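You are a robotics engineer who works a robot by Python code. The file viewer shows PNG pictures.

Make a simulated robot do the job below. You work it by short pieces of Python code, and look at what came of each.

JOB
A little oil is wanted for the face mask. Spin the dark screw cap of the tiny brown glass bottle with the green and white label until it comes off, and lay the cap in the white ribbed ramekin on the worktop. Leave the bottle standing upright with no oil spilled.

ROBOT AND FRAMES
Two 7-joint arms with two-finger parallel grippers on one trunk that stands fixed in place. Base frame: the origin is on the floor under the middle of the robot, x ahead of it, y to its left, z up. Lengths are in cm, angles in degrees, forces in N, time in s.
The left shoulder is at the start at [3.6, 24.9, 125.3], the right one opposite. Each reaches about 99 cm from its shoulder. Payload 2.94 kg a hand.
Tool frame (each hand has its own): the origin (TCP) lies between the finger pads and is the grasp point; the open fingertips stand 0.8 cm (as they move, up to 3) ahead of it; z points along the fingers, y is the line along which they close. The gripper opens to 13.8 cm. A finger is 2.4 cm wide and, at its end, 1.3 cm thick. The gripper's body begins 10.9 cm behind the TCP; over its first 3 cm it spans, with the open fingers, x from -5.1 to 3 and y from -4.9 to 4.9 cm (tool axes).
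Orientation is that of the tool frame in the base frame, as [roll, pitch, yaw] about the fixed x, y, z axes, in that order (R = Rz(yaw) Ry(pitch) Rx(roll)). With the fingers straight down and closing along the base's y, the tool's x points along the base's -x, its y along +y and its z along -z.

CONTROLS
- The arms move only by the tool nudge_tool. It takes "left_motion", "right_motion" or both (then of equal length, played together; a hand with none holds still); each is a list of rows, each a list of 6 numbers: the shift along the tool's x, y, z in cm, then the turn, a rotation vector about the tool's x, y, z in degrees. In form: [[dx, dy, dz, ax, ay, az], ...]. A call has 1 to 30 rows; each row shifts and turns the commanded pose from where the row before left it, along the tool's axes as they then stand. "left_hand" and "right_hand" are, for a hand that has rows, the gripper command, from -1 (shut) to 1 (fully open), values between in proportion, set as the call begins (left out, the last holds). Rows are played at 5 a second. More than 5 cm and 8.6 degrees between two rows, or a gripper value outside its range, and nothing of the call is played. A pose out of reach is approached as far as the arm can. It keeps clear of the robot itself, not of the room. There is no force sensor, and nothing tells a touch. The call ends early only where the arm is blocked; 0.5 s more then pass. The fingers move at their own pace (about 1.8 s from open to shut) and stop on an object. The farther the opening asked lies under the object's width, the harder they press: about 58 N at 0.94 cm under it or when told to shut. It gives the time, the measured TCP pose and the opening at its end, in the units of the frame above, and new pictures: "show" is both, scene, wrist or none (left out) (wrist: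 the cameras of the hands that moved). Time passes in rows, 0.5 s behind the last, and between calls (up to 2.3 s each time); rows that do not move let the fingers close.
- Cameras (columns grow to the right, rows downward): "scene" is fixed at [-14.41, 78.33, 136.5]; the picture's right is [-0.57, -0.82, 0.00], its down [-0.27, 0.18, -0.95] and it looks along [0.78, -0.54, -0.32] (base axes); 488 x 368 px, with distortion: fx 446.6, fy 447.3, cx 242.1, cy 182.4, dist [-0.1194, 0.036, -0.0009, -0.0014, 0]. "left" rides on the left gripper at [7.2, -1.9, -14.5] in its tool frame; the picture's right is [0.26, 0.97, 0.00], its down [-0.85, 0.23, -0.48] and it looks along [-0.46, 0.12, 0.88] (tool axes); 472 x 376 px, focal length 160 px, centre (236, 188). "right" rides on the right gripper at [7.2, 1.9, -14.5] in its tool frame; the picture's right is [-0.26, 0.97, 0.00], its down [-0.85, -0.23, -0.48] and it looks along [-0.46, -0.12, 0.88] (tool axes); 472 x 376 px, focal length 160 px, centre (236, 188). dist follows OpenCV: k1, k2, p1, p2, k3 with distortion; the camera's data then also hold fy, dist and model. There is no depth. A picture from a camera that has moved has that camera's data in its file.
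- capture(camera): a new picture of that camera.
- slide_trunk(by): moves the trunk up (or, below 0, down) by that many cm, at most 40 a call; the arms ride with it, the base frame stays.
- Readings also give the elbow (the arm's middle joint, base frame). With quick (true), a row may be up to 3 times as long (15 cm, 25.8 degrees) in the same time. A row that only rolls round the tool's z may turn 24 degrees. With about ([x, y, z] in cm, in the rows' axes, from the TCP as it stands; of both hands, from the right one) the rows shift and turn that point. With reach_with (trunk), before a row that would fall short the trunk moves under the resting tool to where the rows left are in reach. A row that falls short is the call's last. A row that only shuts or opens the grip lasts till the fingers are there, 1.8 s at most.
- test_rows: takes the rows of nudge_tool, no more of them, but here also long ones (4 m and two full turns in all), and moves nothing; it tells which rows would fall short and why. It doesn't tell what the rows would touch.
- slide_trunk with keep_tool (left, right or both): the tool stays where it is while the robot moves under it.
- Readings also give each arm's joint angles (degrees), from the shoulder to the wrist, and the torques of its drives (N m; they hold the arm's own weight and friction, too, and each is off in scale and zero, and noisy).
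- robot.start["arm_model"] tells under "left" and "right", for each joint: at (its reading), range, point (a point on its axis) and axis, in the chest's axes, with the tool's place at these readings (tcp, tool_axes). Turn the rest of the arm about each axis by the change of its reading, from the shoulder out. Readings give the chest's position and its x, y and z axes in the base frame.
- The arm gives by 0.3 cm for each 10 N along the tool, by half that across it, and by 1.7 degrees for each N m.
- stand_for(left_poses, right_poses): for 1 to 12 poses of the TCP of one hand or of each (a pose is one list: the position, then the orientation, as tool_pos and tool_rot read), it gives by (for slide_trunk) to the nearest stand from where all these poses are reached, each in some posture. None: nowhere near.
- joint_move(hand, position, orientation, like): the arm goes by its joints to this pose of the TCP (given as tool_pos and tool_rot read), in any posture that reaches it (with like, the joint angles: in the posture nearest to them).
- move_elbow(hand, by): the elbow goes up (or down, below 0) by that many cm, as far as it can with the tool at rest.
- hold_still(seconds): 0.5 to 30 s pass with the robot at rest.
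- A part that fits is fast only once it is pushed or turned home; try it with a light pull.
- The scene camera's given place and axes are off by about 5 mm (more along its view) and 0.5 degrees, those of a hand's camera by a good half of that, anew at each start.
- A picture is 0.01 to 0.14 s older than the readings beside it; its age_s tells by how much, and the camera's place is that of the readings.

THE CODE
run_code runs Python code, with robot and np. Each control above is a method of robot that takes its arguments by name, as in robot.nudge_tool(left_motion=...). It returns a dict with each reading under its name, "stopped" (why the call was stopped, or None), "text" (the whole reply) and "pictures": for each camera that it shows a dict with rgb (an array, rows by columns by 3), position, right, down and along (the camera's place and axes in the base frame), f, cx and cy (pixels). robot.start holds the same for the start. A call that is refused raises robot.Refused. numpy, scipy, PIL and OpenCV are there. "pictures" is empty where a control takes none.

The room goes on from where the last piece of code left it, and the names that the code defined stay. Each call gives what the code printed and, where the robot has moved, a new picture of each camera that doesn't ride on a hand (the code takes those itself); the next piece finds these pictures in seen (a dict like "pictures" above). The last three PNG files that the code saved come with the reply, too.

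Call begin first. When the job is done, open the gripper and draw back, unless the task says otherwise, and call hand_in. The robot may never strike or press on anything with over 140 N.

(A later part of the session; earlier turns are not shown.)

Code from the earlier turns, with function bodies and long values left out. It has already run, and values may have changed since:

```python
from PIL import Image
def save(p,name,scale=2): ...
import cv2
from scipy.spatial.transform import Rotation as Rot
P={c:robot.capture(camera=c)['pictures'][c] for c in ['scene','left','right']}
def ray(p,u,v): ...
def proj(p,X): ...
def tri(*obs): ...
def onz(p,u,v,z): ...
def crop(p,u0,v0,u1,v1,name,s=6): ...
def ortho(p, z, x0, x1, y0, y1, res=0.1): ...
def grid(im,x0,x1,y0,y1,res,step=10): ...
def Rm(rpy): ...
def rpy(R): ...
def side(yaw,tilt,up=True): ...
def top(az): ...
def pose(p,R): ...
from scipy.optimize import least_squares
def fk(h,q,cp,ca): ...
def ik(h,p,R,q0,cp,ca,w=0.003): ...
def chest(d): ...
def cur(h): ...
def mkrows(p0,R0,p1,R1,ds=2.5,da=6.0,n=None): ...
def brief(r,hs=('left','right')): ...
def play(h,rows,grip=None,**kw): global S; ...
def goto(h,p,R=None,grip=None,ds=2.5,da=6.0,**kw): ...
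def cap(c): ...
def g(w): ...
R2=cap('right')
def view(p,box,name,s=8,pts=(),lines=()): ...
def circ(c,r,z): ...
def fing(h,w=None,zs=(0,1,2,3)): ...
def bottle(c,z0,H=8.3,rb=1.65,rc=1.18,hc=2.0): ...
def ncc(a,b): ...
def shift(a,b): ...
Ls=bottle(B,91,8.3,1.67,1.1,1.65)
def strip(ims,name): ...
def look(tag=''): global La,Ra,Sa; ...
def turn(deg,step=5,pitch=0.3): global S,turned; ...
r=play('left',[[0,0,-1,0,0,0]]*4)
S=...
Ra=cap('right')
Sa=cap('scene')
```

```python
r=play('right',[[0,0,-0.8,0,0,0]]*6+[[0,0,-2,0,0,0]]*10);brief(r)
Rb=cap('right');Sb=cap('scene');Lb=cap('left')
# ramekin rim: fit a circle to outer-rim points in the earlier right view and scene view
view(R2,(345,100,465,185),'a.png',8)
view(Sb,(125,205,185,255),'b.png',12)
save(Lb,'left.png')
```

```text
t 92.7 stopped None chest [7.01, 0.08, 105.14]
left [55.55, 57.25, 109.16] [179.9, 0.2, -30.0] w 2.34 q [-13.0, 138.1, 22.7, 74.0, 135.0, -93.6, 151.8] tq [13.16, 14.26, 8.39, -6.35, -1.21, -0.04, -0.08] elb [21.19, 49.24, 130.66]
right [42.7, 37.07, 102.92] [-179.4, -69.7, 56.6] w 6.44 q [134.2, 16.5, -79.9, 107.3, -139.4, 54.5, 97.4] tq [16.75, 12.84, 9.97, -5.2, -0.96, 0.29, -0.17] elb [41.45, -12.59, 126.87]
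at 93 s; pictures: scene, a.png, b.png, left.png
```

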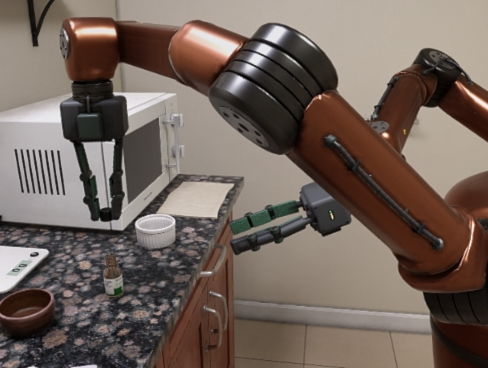

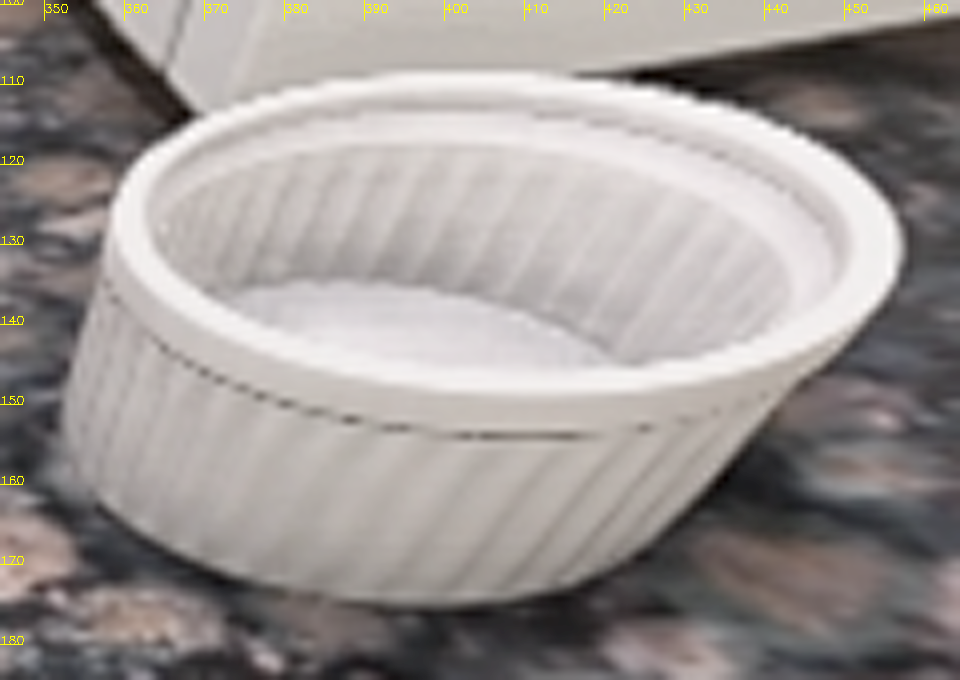

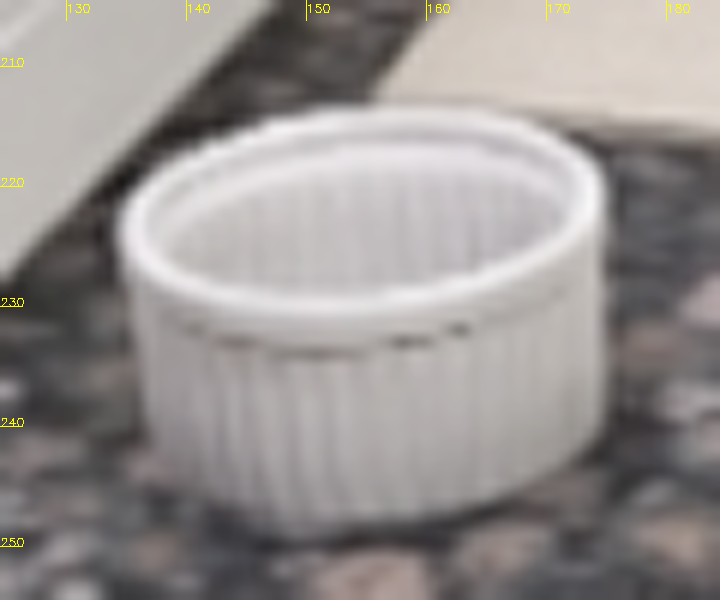

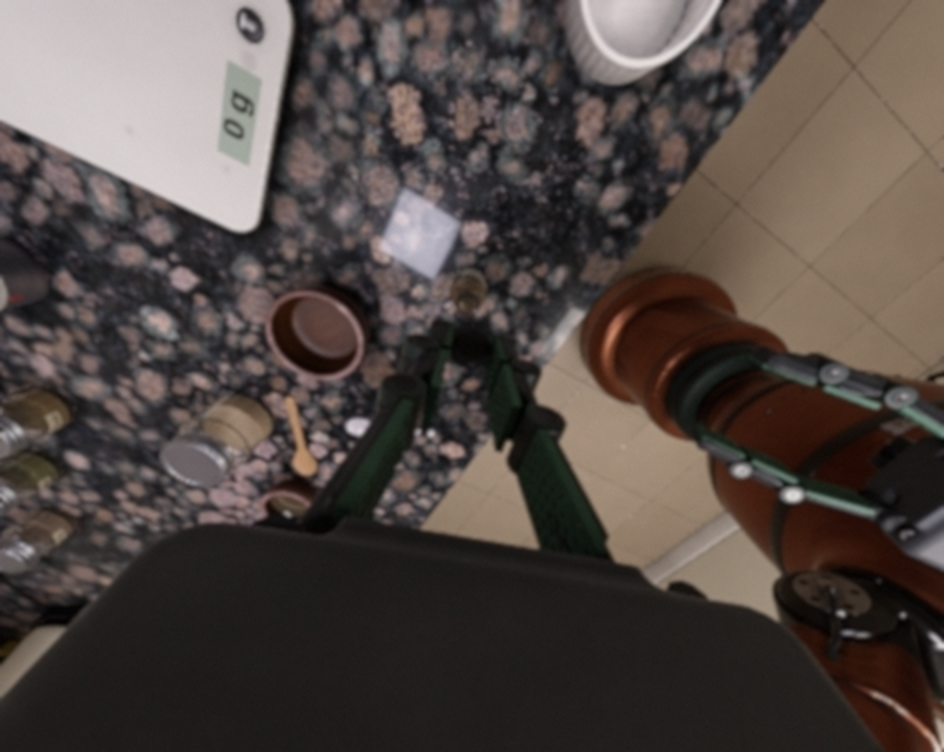

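```python
def uv(box,s,pts): return [(box[0]+x/s-0.5,box[1]+y/s-0.5) for x,y in pts]
rimR=uv((345,100),8,[(110,220),(160,138),(300,82),(460,68),(650,88),(820,145),(903,240),(860,315),(740,372),(560,396),(350,372),(180,312)])
rimS=uv((125,205),12,[(120,232),(180,162),(300,116),(420,104),(540,125),(606,190),(560,255),(450,298),(320,316),(190,298)])
def res(x):
    out=[]
    for p,pts in ((R2,rimR),(Sb,rimS)):
        for u,v in pts:
            o,d=ray(p,u,v);X=o+d*(x[2]-o[2])/d[2];out.append(np.hypot(*(X[:2]-x[:2]))-x[3])
    return out
s=least_squares(res,[71,42,96,4.5]);print(s.x.round(2),np.round(s.fun,2))
RK=s.x
fl=uv((345,100),8,[(235,295),(340,281),(450,290),(550,322),(615,358)])
for z in (91.3,91.6,92,92.5):
    print(z,[round(float(np.hypot(*(onz(R2,u,v,z)[:2]-RK[:2]))),2) for u,v in fl])
print('bottom outer',[round(float(np.hypot(*(onz(R2,u,v,91.2)[:2]-RK[:2]))),2) for u,v in uv((345,100),8,[(95,500),(250,582),(430,605),(600,575)])])
# microwave near vertical edge
print('mw bottom',onz(Sb,122,230,92),onz(R2,368,111,92))
o,d=ray(Sb,113,122);print('mw top',o+d*(82-o[0])/d[0])
print('mw front far bottom',onz(Sb,168,183,92),onz(R2,465,101,92))
p0,R0=cur('left')
T1=np.array([RK[0]-0.4,RK[1]-0.4,105]);RT=top(225)
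rows=mkrows(p0,R0,np.array([58,54,109.]),RT,n=6)+mkrows(np.array([58,54,109.]),RT,T1,RT,n=6)+[[0,0,2.5,0,0,0]]*4
print(robot.test_rows(left_motion=rows)['text'])
```

```text
[72.53 41.64 95.57  4.7 ] [-0.02 -0.09 -0.04 -0.11 -0.17 -0.08 -0.01  0.01  0.1   0.17  0.08  0.1
 -0.03 -0.09  0.22  0.32  0.05 -0.29 -0.26 -0.12  0.13  0.13]
91.3 [4.19, 4.47, 4.6, 4.53, 4.46]
91.6 [3.81, 4.0, 4.12, 4.09, 4.11]
92 [3.35, 3.39, 3.48, 3.53, 3.66]
92.5 [2.84, 2.64, 2.68, 2.87, 3.19]
bottom outer [4.65, 4.77, 4.71, 4.64]
mw bottom [80.16 47.06 92.  ] [81.28 48.76 92.  ]
mw top [ 82.          46.18252916 117.39829122]
mw front far bottom [105.06  22.88  92.  ] [88.76 38.54 92.  ]
left hand would fall short: row 11, 12, 13, 14, 15, 16 (row 11: joint 2 at its end (1 is at the shoulder); short by 2.7 cm and 0.0 degrees; another posture of the arm reaches the last pose; with reach_with the robot looks for a place from which the rows are in reach)
at 93 s; pictures: scene
```

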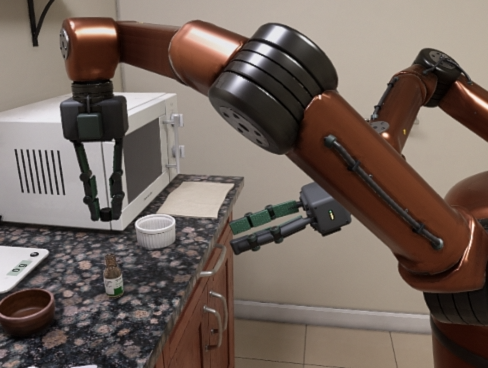

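```python
cp,ca=np.array(S['chest position']),np.array(S['chest axes'])
TK=np.array([72.1,41.2,95.0])
for q0 in ([110,45,-100,60,130,-80,50],[150,50,-140,55,130,-80,50],[90,50,-70,55,100,-80,50],[110,41,67,90,66,-101,0],[110,41,-67,90,-66,101,0],[60,50,-30,60,100,-80,0]):
    for z in (105,95):
        q,e=ik('left',np.array([72.1,41.2,z]),RT,np.array(q0,float),cp,ca)
        print(z,q.round(0),round(e,2),fk('left',q,cp,ca)[0][3].round(0))
print('same posture with lean / trunk')
for d in (0,10,20,30):
  for lean in (0,10,15,20):
    Rl=Rot.from_rotvec(np.radians(lean)*np.array([-0.26,-0.97,0])).as_matrix()@RT
    q,e=ik('left',TK,Rl,np.array([-30,140,30,50,130,-80,50.]),*chest(d));print(d,lean,Rl[:,2].round(2),q.round(0),round(e,2))
```

```text
105 [ 129.   67. -109.   66.  121.  -95.   65.] 0.0 [ 37.  44. 126.]
95 [ 122.   69. -111.   76.  119.  -83.   69.] 0.0 [ 37.  47. 123.]
105 [ 141.   57. -140.   62.  142.  -85.   55.] 0.0 [ 37.  39. 131.]
95 [ 137.   59. -142.   72.  141.  -72.   58.] 0.0 [ 37.  40. 129.]
105 [ 109.   68.  -71.   68.  102. -109.   72.] 0.0 [ 39.  47. 119.]
95 [ 99.  71. -72.  78. 101. -99.  75.] 0.0 [ 38.  50. 115.]
105 [ 101.   65.  -56.   68.   94. -115.   73.] 0.01 [ 40.  47. 116.]
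95 [  82.   62.  -38.   77.   82. -115.   75.] 0.0 [ 40.  49. 106.]
105 [ 110.   65.  -77.   42.  -83.  109. -133.] 0.01 [ 40.  46. 119.]
95 [  99.   69.  -75.   53.  -82.   99. -128.] 0.0 [ 39.  49. 115.]
105 [ 101.   65.  -56.   68.   94. -115.   73.] 0.0 [ 40.  47. 116.]
95 [  82.   63.  -39.   77.   83. -114.   75.] 0.0 [ 40.  49. 107.]
same posture with lean / trunk
0 0 [ 0.  0. -1.] [-66. 147.  48.  92. 116. -45.  74.] 11.93
0 10 [ 0.17 -0.05 -0.98] [-66. 147.  46.  93. 113. -36.  76.] 9.21
0 15 [ 0.25 -0.07 -0.97] [-66. 147.  44.  94. 111. -31.  78.] 7.97
0 20 [ 0.33 -0.09 -0.94] [-66. 147.  42.  95. 108. -25.  81.] 6.84
10 0 [ 0.  0. -1.] [-66. 147.  64.  80. 117. -66.  70.] 5.64
10 10 [ 0.17 -0.05 -0.98] [-66. 147.  62.  81. 117. -58.  70.] 2.43
10 15 [ 0.25 -0.07 -0.97] [-66. 147.  60.  81. 117. -53.  70.] 0.88
10 20 [ 0.33 -0.09 -0.94] [-63. 147.  54.  83. 119. -46.  70.] 0.0
20 0 [ 0.  0. -1.] [-66. 147.  83.  70. 112. -87.  69.] 1.85
20 10 [ 0.17 -0.05 -0.98] [-51. 147.  58.  75. 124. -70.  66.] 0.0
20 15 [ 0.25 -0.07 -0.97] [-42. 147.  45.  81. 130. -60.  65.] 0.0
20 20 [ 0.33 -0.09 -0.94] [-35. 147.  36.  86. 134. -50.  64.] 0.0
30 0 [ 0.  0. -1.] [ -58.  147.   94.   64.  108. -103.   69.] 0.63
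30 10 [ 0.17 -0.05 -0.98] [-30. 147.  48.  73. 133. -79.  63.] 0.0
30 15 [ 0.25 -0.07 -0.97] [-23. 147.  37.  79. 137. -69.  62.] 0.0
30 20 [ 0.33 -0.09 -0.94] [-19. 143.  36.  85. 133. -64.  65.] 0.0
at 93 s; pictures: none, as the robot has not moved
```

```python
RL=top(160)@Rot.from_euler('y',-13,degrees=True).as_matrix()
print(RL[:,2])
assert RL[0,2]>0.1
CB=np.array([72.1,41.2,101.0])   # cap bottom centre, over the rim
Ta=CB-3.1*RL[:,2]
M=np.array([60,50,108.])
p0,R0=cur('left')
rows=mkrows(p0,R0,p0,top(160),n=8)+mkrows(p0,top(160),M,RL,n=4)+mkrows(M,RL,Ta,RL,n=6)+mkrows(Ta,RL,Ta-[0,0,9.5],RL,n=5)
t=robot.test_rows(left_motion=rows)['text'];print(t)
if 'every row' in t:
    play('left',[[0,0,0,0,0,17]]*10)
    goto('left',M,RL,ds=1.5);goto('left',Ta,RL,ds=1.5)
    Lb=cap('left');Sb=cap('scene');Rb=cap('right')
    view(Lb,(170,90,310,230),'a.png',6,lines=[circ([72.1,41.2],4.7,95.3),circ([72.1,41.2],3.9,91.5)])
    save(Rb,'right.png')
```

```text
[ 0.21138485 -0.07693779 -0.97437006]
every row is in reach
t 96.9 stopped None chest [7.02, 0.1, 105.14]
left [60.04, 49.82, 108.1] [180.0, 13.0, 159.8] w 2.34 q [-21.5, 126.3, 48.4, 87.8, 122.7, -86.6, -1.0] tq [12.69, 12.18, 11.41, -4.7, -1.08, 0.32, -0.14] elb [19.57, 54.2, 125.67]
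t 99.5 stopped None chest [7.0, 0.04, 105.41]
left [71.55, 41.43, 103.96] [180.0, 13.0, 159.8] w 2.34 q [-42.5, 145.9, 58.0, 71.0, 127.9, -77.3, -1.7] tq [18.64, 2.07, 8.94, -5.61, -1.21, 0.33, -0.09] elb [30.41, 46.03, 126.89]
at 99 s; pictures: scene, a.png, right.png
```

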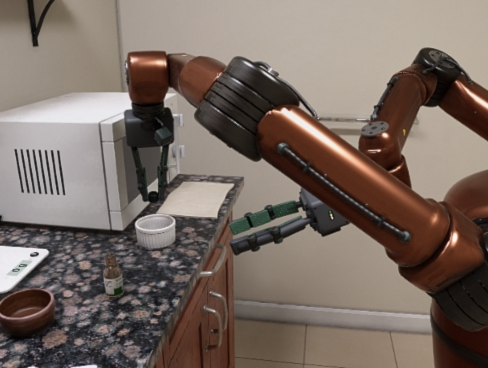

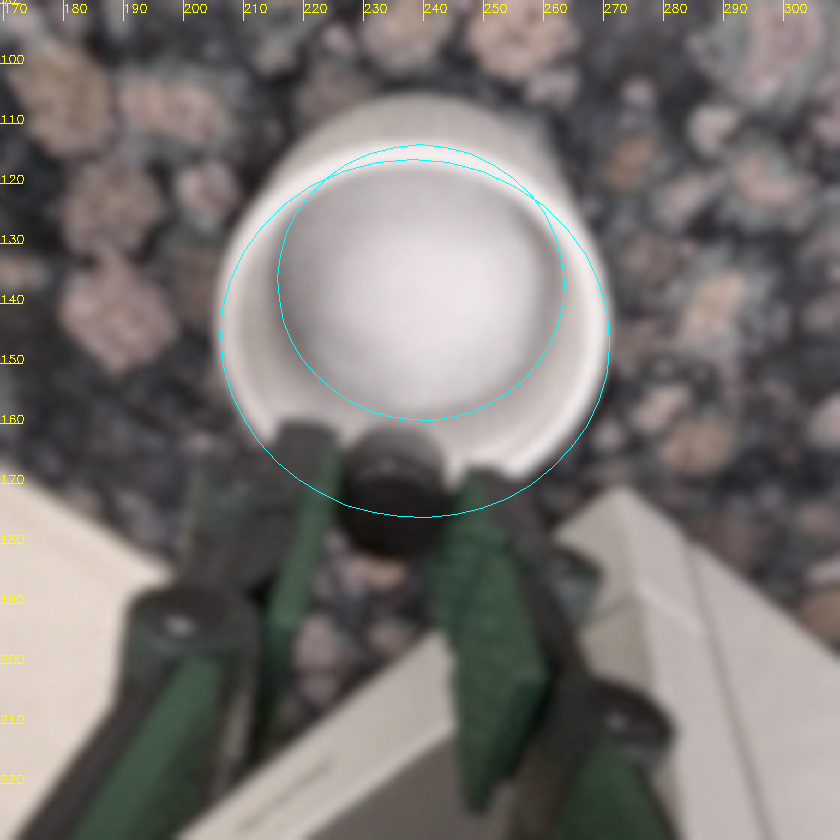

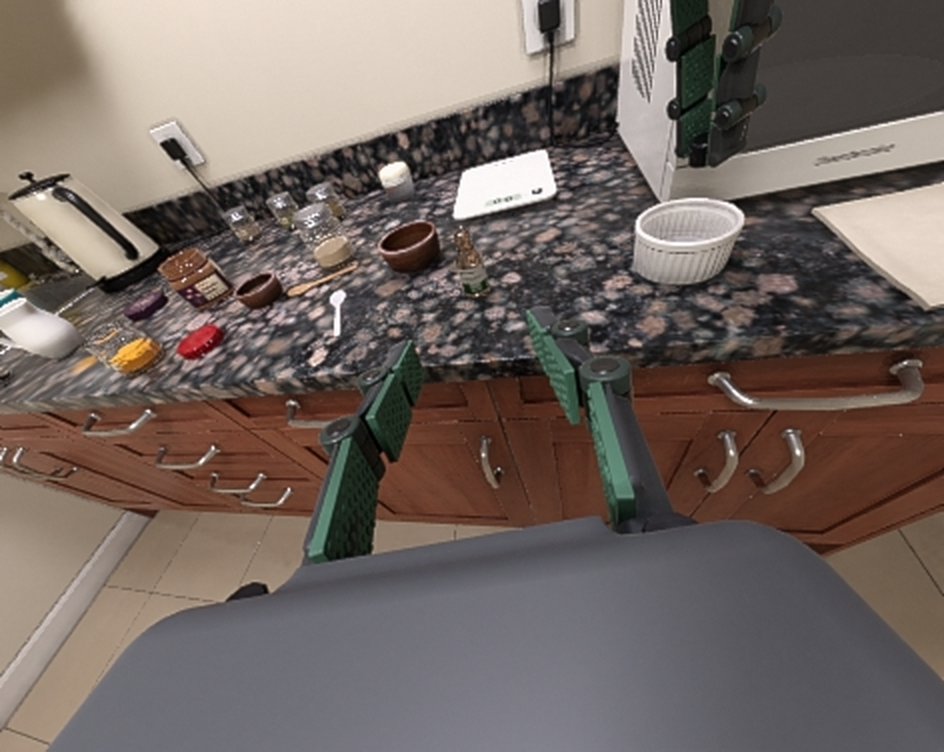

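```python
goto('left',[71.85,41.25,99.5],RL,ds=1.0)
goto('left',[71.85,41.25,96.5],RL,ds=0.6)
def look2(tag=''):
    global Lb,Rb,Sb
    Lb=cap('left');Rb=cap('right');Sb=cap('scene')
    a=[]
    for p,box,s in ((Lb,(180,110,292,222),5),(Rb,(310,70,380,150),7),(Sb,(125,180,185,260),7)):
        u0,v0,u1,v1=box
        a.append(cv2.resize(p['rgb'][v0:v1,u0:u1],None,fx=s,fy=s,interpolation=cv2.INTER_CUBIC))
    Image.fromarray(np.concatenate(a,1)).save('look%s.png'%tag)
look2()
```

```text
t 101.0 stopped None chest [7.0, 0.04, 105.41]
left [71.71, 41.39, 99.52] [-179.9, 13.0, 160.3] w 2.34 q [-44.9, 145.1, 56.4, 75.5, 126.9, -71.6, 0.1] tq [18.22, 1.42, 9.5, -5.64, -1.16, 0.27, -0.09] elb [30.31, 46.29, 125.81]
t 102.7 stopped None chest [7.0, 0.04, 105.41]
left [71.7, 41.41, 96.57] [-179.9, 13.0, 160.2] w 2.34 q [-46.8, 145.0, 55.5, 77.8, 126.1, -67.7, 1.0] tq [18.99, 1.0, 9.69, -5.71, -1.17, 0.26, -0.08] elb [30.7, 46.82, 125.34]
at 103 s; pictures: scene, look.png
```

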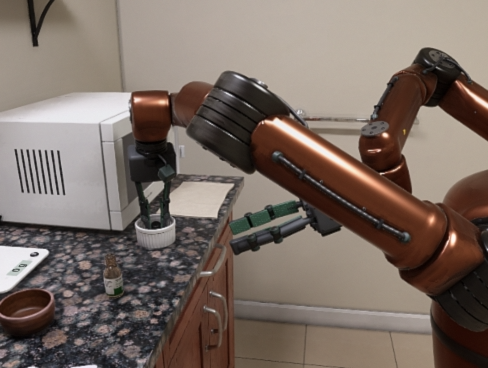

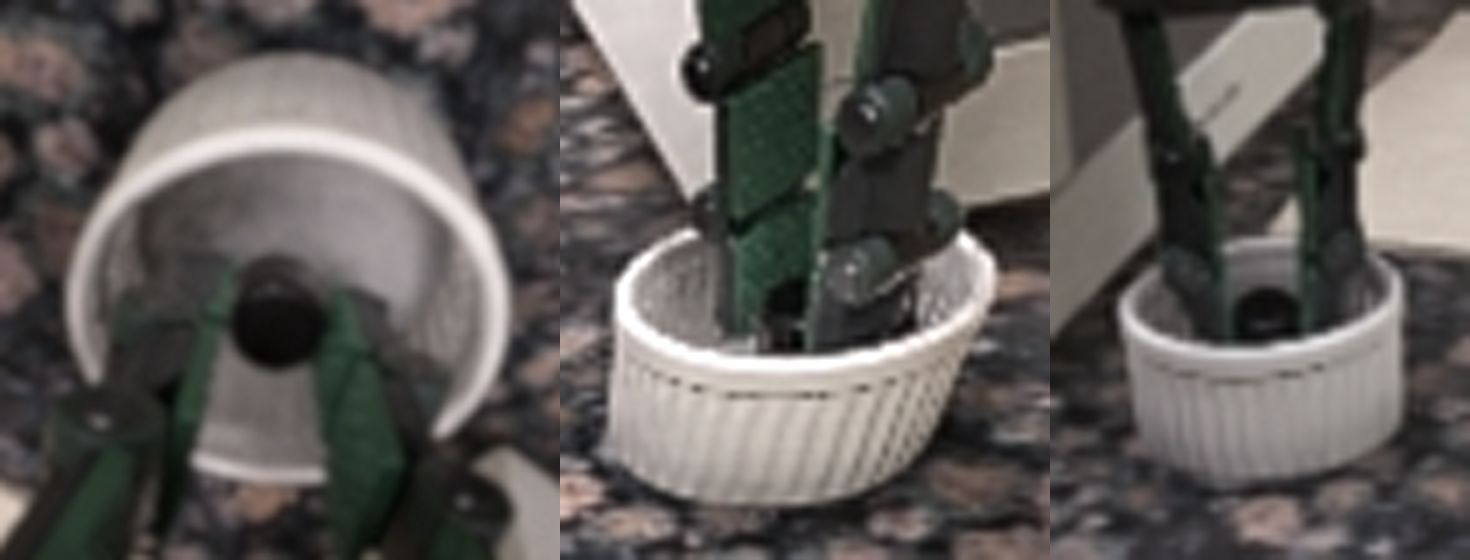

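```python
def down(d):
    global S
    p,R=cur('left');v=R.T@np.array([0,0,-d])
    S=robot.nudge_tool(left_motion=[[float(x) for x in v]+[0,0,0],[0]*6])
    print(S['left_tool_pos'],S['left_tool_rot'],S['left_joint torques'],S['left_width'],S['stopped'])
for d in (0.5,0.4,0.25,0.25): down(d)
look2()
```

```text
[71.98, 41.27, 96.02] [-179.9, 12.9, 160.2] [18.61, 1.39, 9.96, -6.2, -1.1, 0.27, -0.13] 2.34 None
[71.87, 41.19, 95.61] [-179.9, 13.0, 160.2] [18.67, 0.64, 9.77, -5.93, -1.23, 0.34, -0.05] 2.34 None
[71.99, 41.24, 95.39] [-179.9, 13.0, 160.2] [18.35, 0.77, 9.57, -5.78, -1.19, 0.28, -0.07] 2.34 None
[71.84, 41.25, 95.24] [180.0, 13.0, 160.2] [17.83, 1.26, 9.13, -4.91, -0.92, 0.14, -0.06] 2.34 None
at 105 s; pictures: scene, look.png
```

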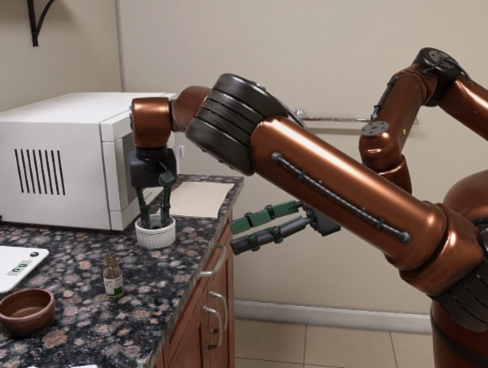

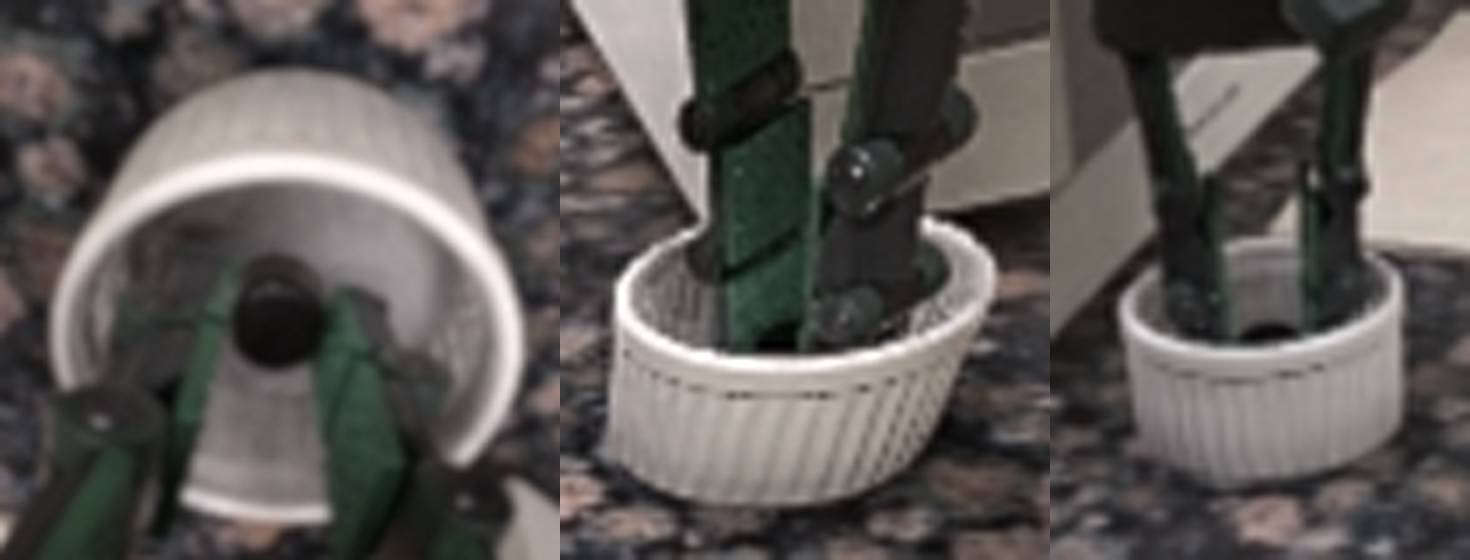

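```python
down(0.15)
```

```text
[71.82, 41.24, 95.24] [-180.0, 13.3, 160.3] [15.52, 1.18, 8.08, -3.81, -0.6, -0.39, -0.07] 2.34 None
at 106 s; pictures: scene
```

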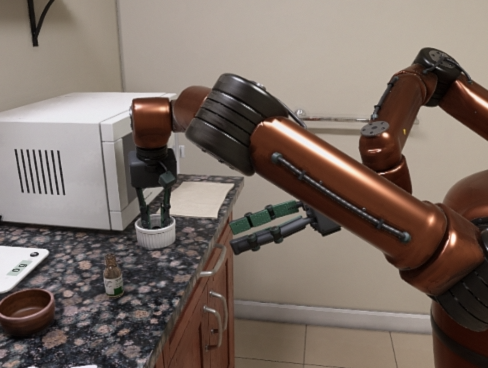

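```python
down(-0.2)
for w in (2.2,2.55,2.9):
    S=robot.nudge_tool(left_motion=[[0]*6]*2,left_hand=g(w));print(w,S['left_width'],S['left_tool_pos'],S['left_joint torques'])
look2()
```

```text
[71.82, 41.24, 95.24] [180.0, 13.0, 160.3] [17.11, 1.73, 9.28, -5.22, -0.74, -0.23, -0.13] 2.34 None
2.2 2.34 [71.84, 41.28, 95.19] [18.2, 1.7, 9.75, -5.93, -1.16, 0.24, -0.11]
2.55 2.53 [71.93, 41.2, 95.2] [17.87, 1.43, 9.95, -6.37, -1.07, 0.09, -0.18]
2.9 2.93 [71.99, 41.16, 95.11] [18.28, 1.52, 9.67, -5.98, -1.11, 0.18, -0.09]
at 109 s; pictures: scene, look.png
```

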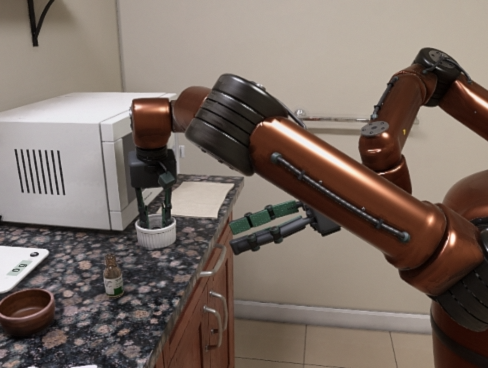

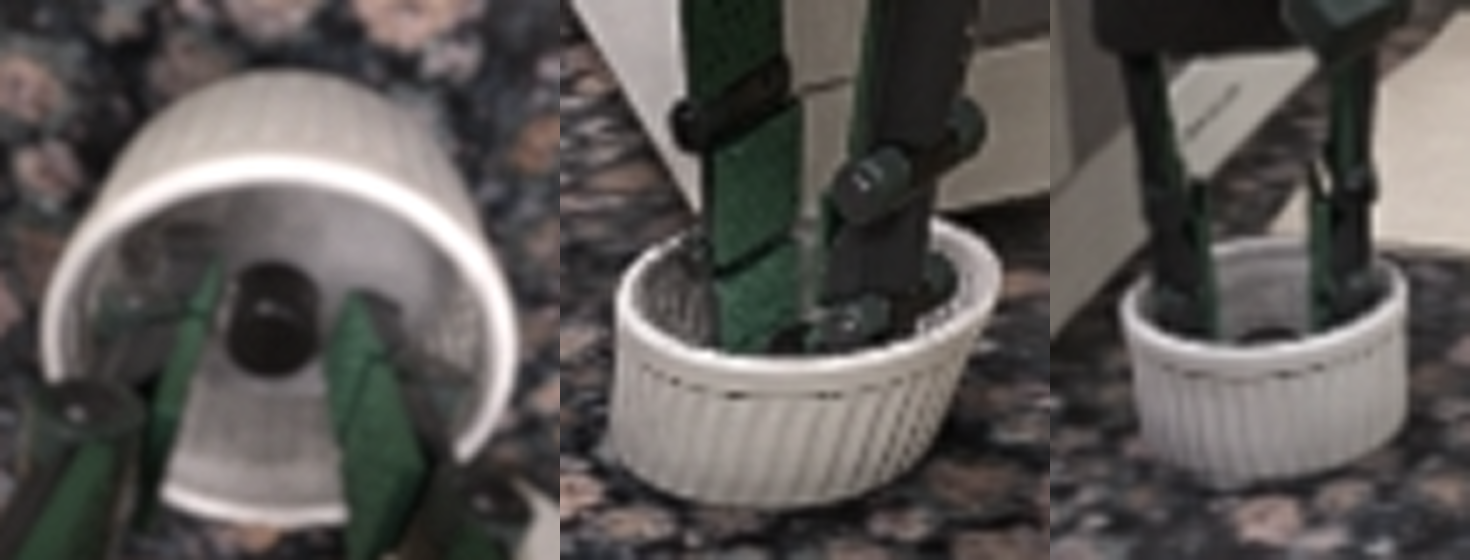

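```python
p,R=cur('left')
goto('left',p+[0,0,2],R,ds=0.5)
goto('left',p+[-0.4,0.1,9],R,ds=1.2)
look2('1')
goto('left',[62,48,114],R,ds=1.5)
S=robot.nudge_tool(left_motion=[[0]*6],right_motion=[[0]*6],left_hand=1,right_hand=1)
S=robot.hold_still(seconds=2);brief(S)
Lb=cap('left');save(Lb,'left.png')
Sb=cap('scene');Rb=cap('right')
a=cv2.resize(Sb['rgb'][200:320,70:200],None,fx=5,fy=5,interpolation=cv2.INTER_CUBIC)
b=cv2.resize(P['scene']['rgb'][200:320,70:200],None,fx=5,fy=5,interpolation=cv2.INTER_CUBIC)
Image.fromarray(np.concatenate([b,a],1)).save('cmp.png')
```

```text
t 110.2 stopped None chest [6.99, 0.03, 105.42]
left [71.9, 41.25, 97.16] [179.7, 13.1, 159.8] w 2.86 q [-46.3, 145.0, 55.5, 77.4, 126.2, -68.4, 0.4] tq [18.1, 2.3, 9.84, -6.32, -1.06, 0.14, -0.17] elb [30.69, 46.72, 125.66]
t 112.1 stopped None chest [7.01, 0.04, 105.41]
left [71.58, 41.24, 104.07] [179.7, 13.1, 159.8] w 2.86 q [-42.1, 146.3, 57.3, 71.1, 128.2, -77.0, -1.5] tq [17.93, 1.75, 8.96, -5.73, -1.16, 0.26, -0.1] elb [30.28, 45.48, 127.42]
t 114.8 stopped None chest [7.01, 0.04, 105.41]
left [61.92, 48.03, 114.02] [179.7, 13.2, 159.8] w 2.86 q [-25.9, 133.2, 56.0, 76.9, 125.0, -92.4, -2.4] tq [12.85, 10.6, 10.05, -4.95, -1.03, 0.08, -0.14] elb [22.52, 51.21, 128.07]
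t 118.5 stopped None chest [7.0, 0.04, 105.41]
left [61.94, 47.99, 114.0] [-179.9, 13.2, 159.8] w 13.77 q [-26.1, 133.4, 56.0, 76.6, 125.2, -92.4, -2.6] tq [13.49, 9.7, 9.88, -4.75, -1.08, 0.21, -0.11] elb [22.54, 51.17, 128.29]
right [42.76, 37.01, 102.95] [-179.4, -69.6, 56.6] w 13.8 q [133.9, 16.4, -80.1, 107.2, -139.5, 54.4, 97.4] tq [16.49, 12.46, 9.87, -5.16, -0.98, 0.24, -0.13] elb [41.76, -12.62, 126.9]
at 119 s; pictures: scene, look1.png, left.png, cmp.png
```

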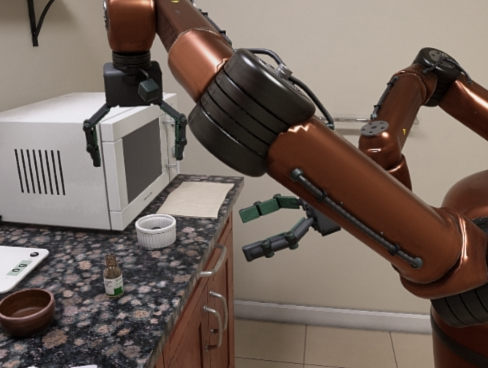

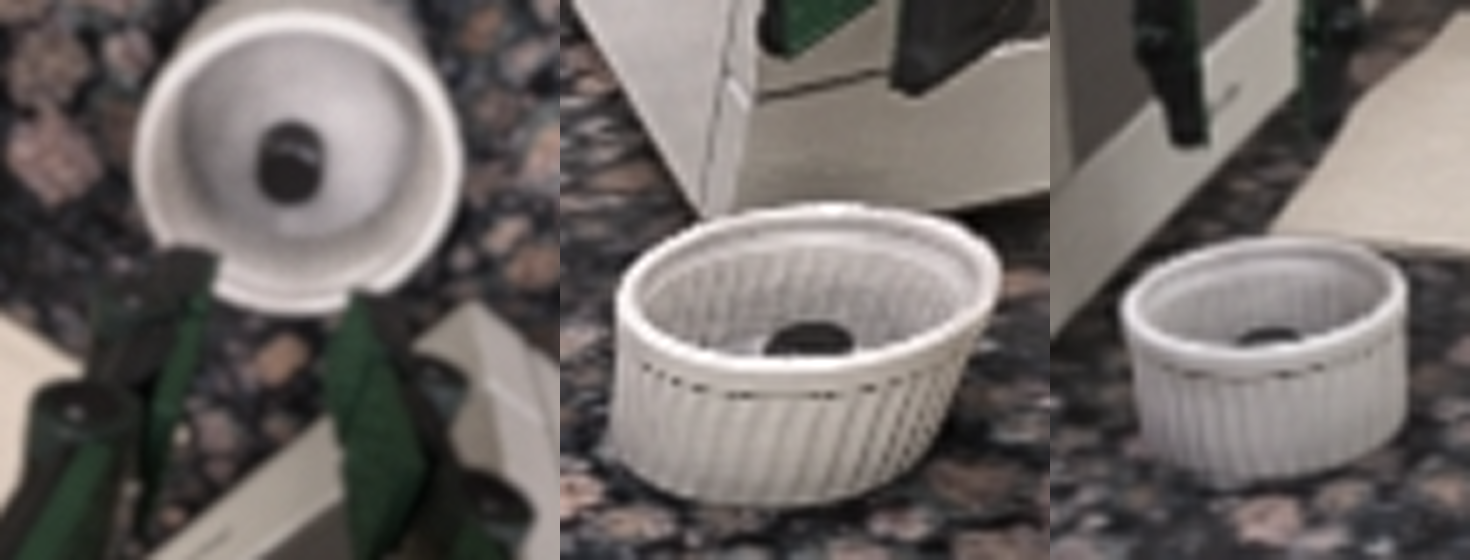

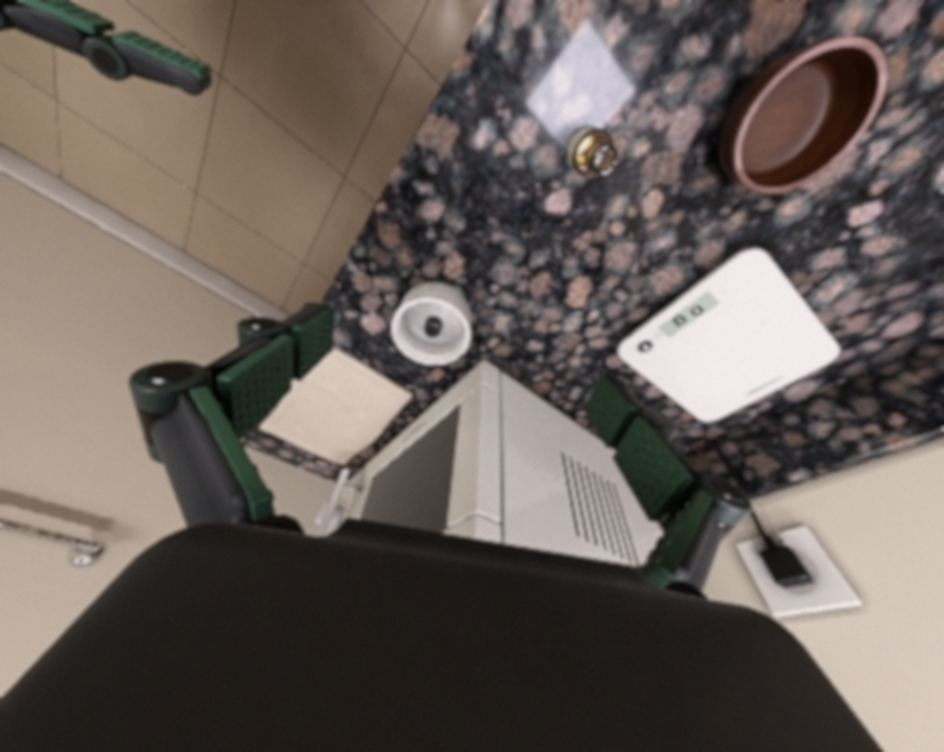

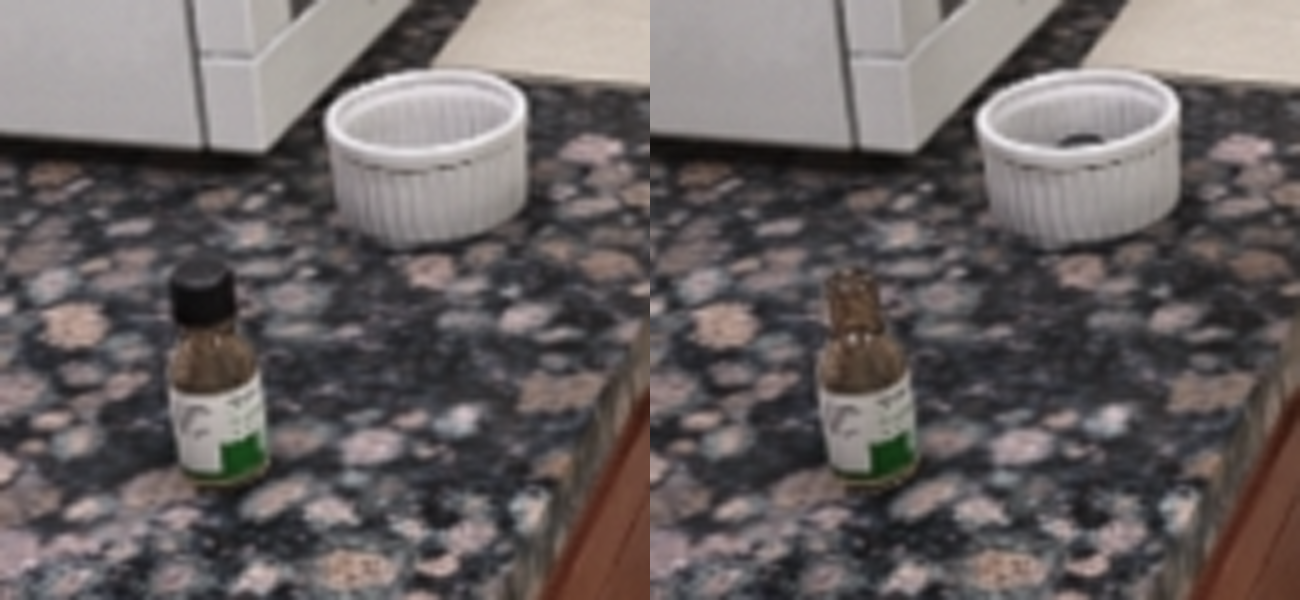

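Request:
hand_in()

```text
Handed in.
```

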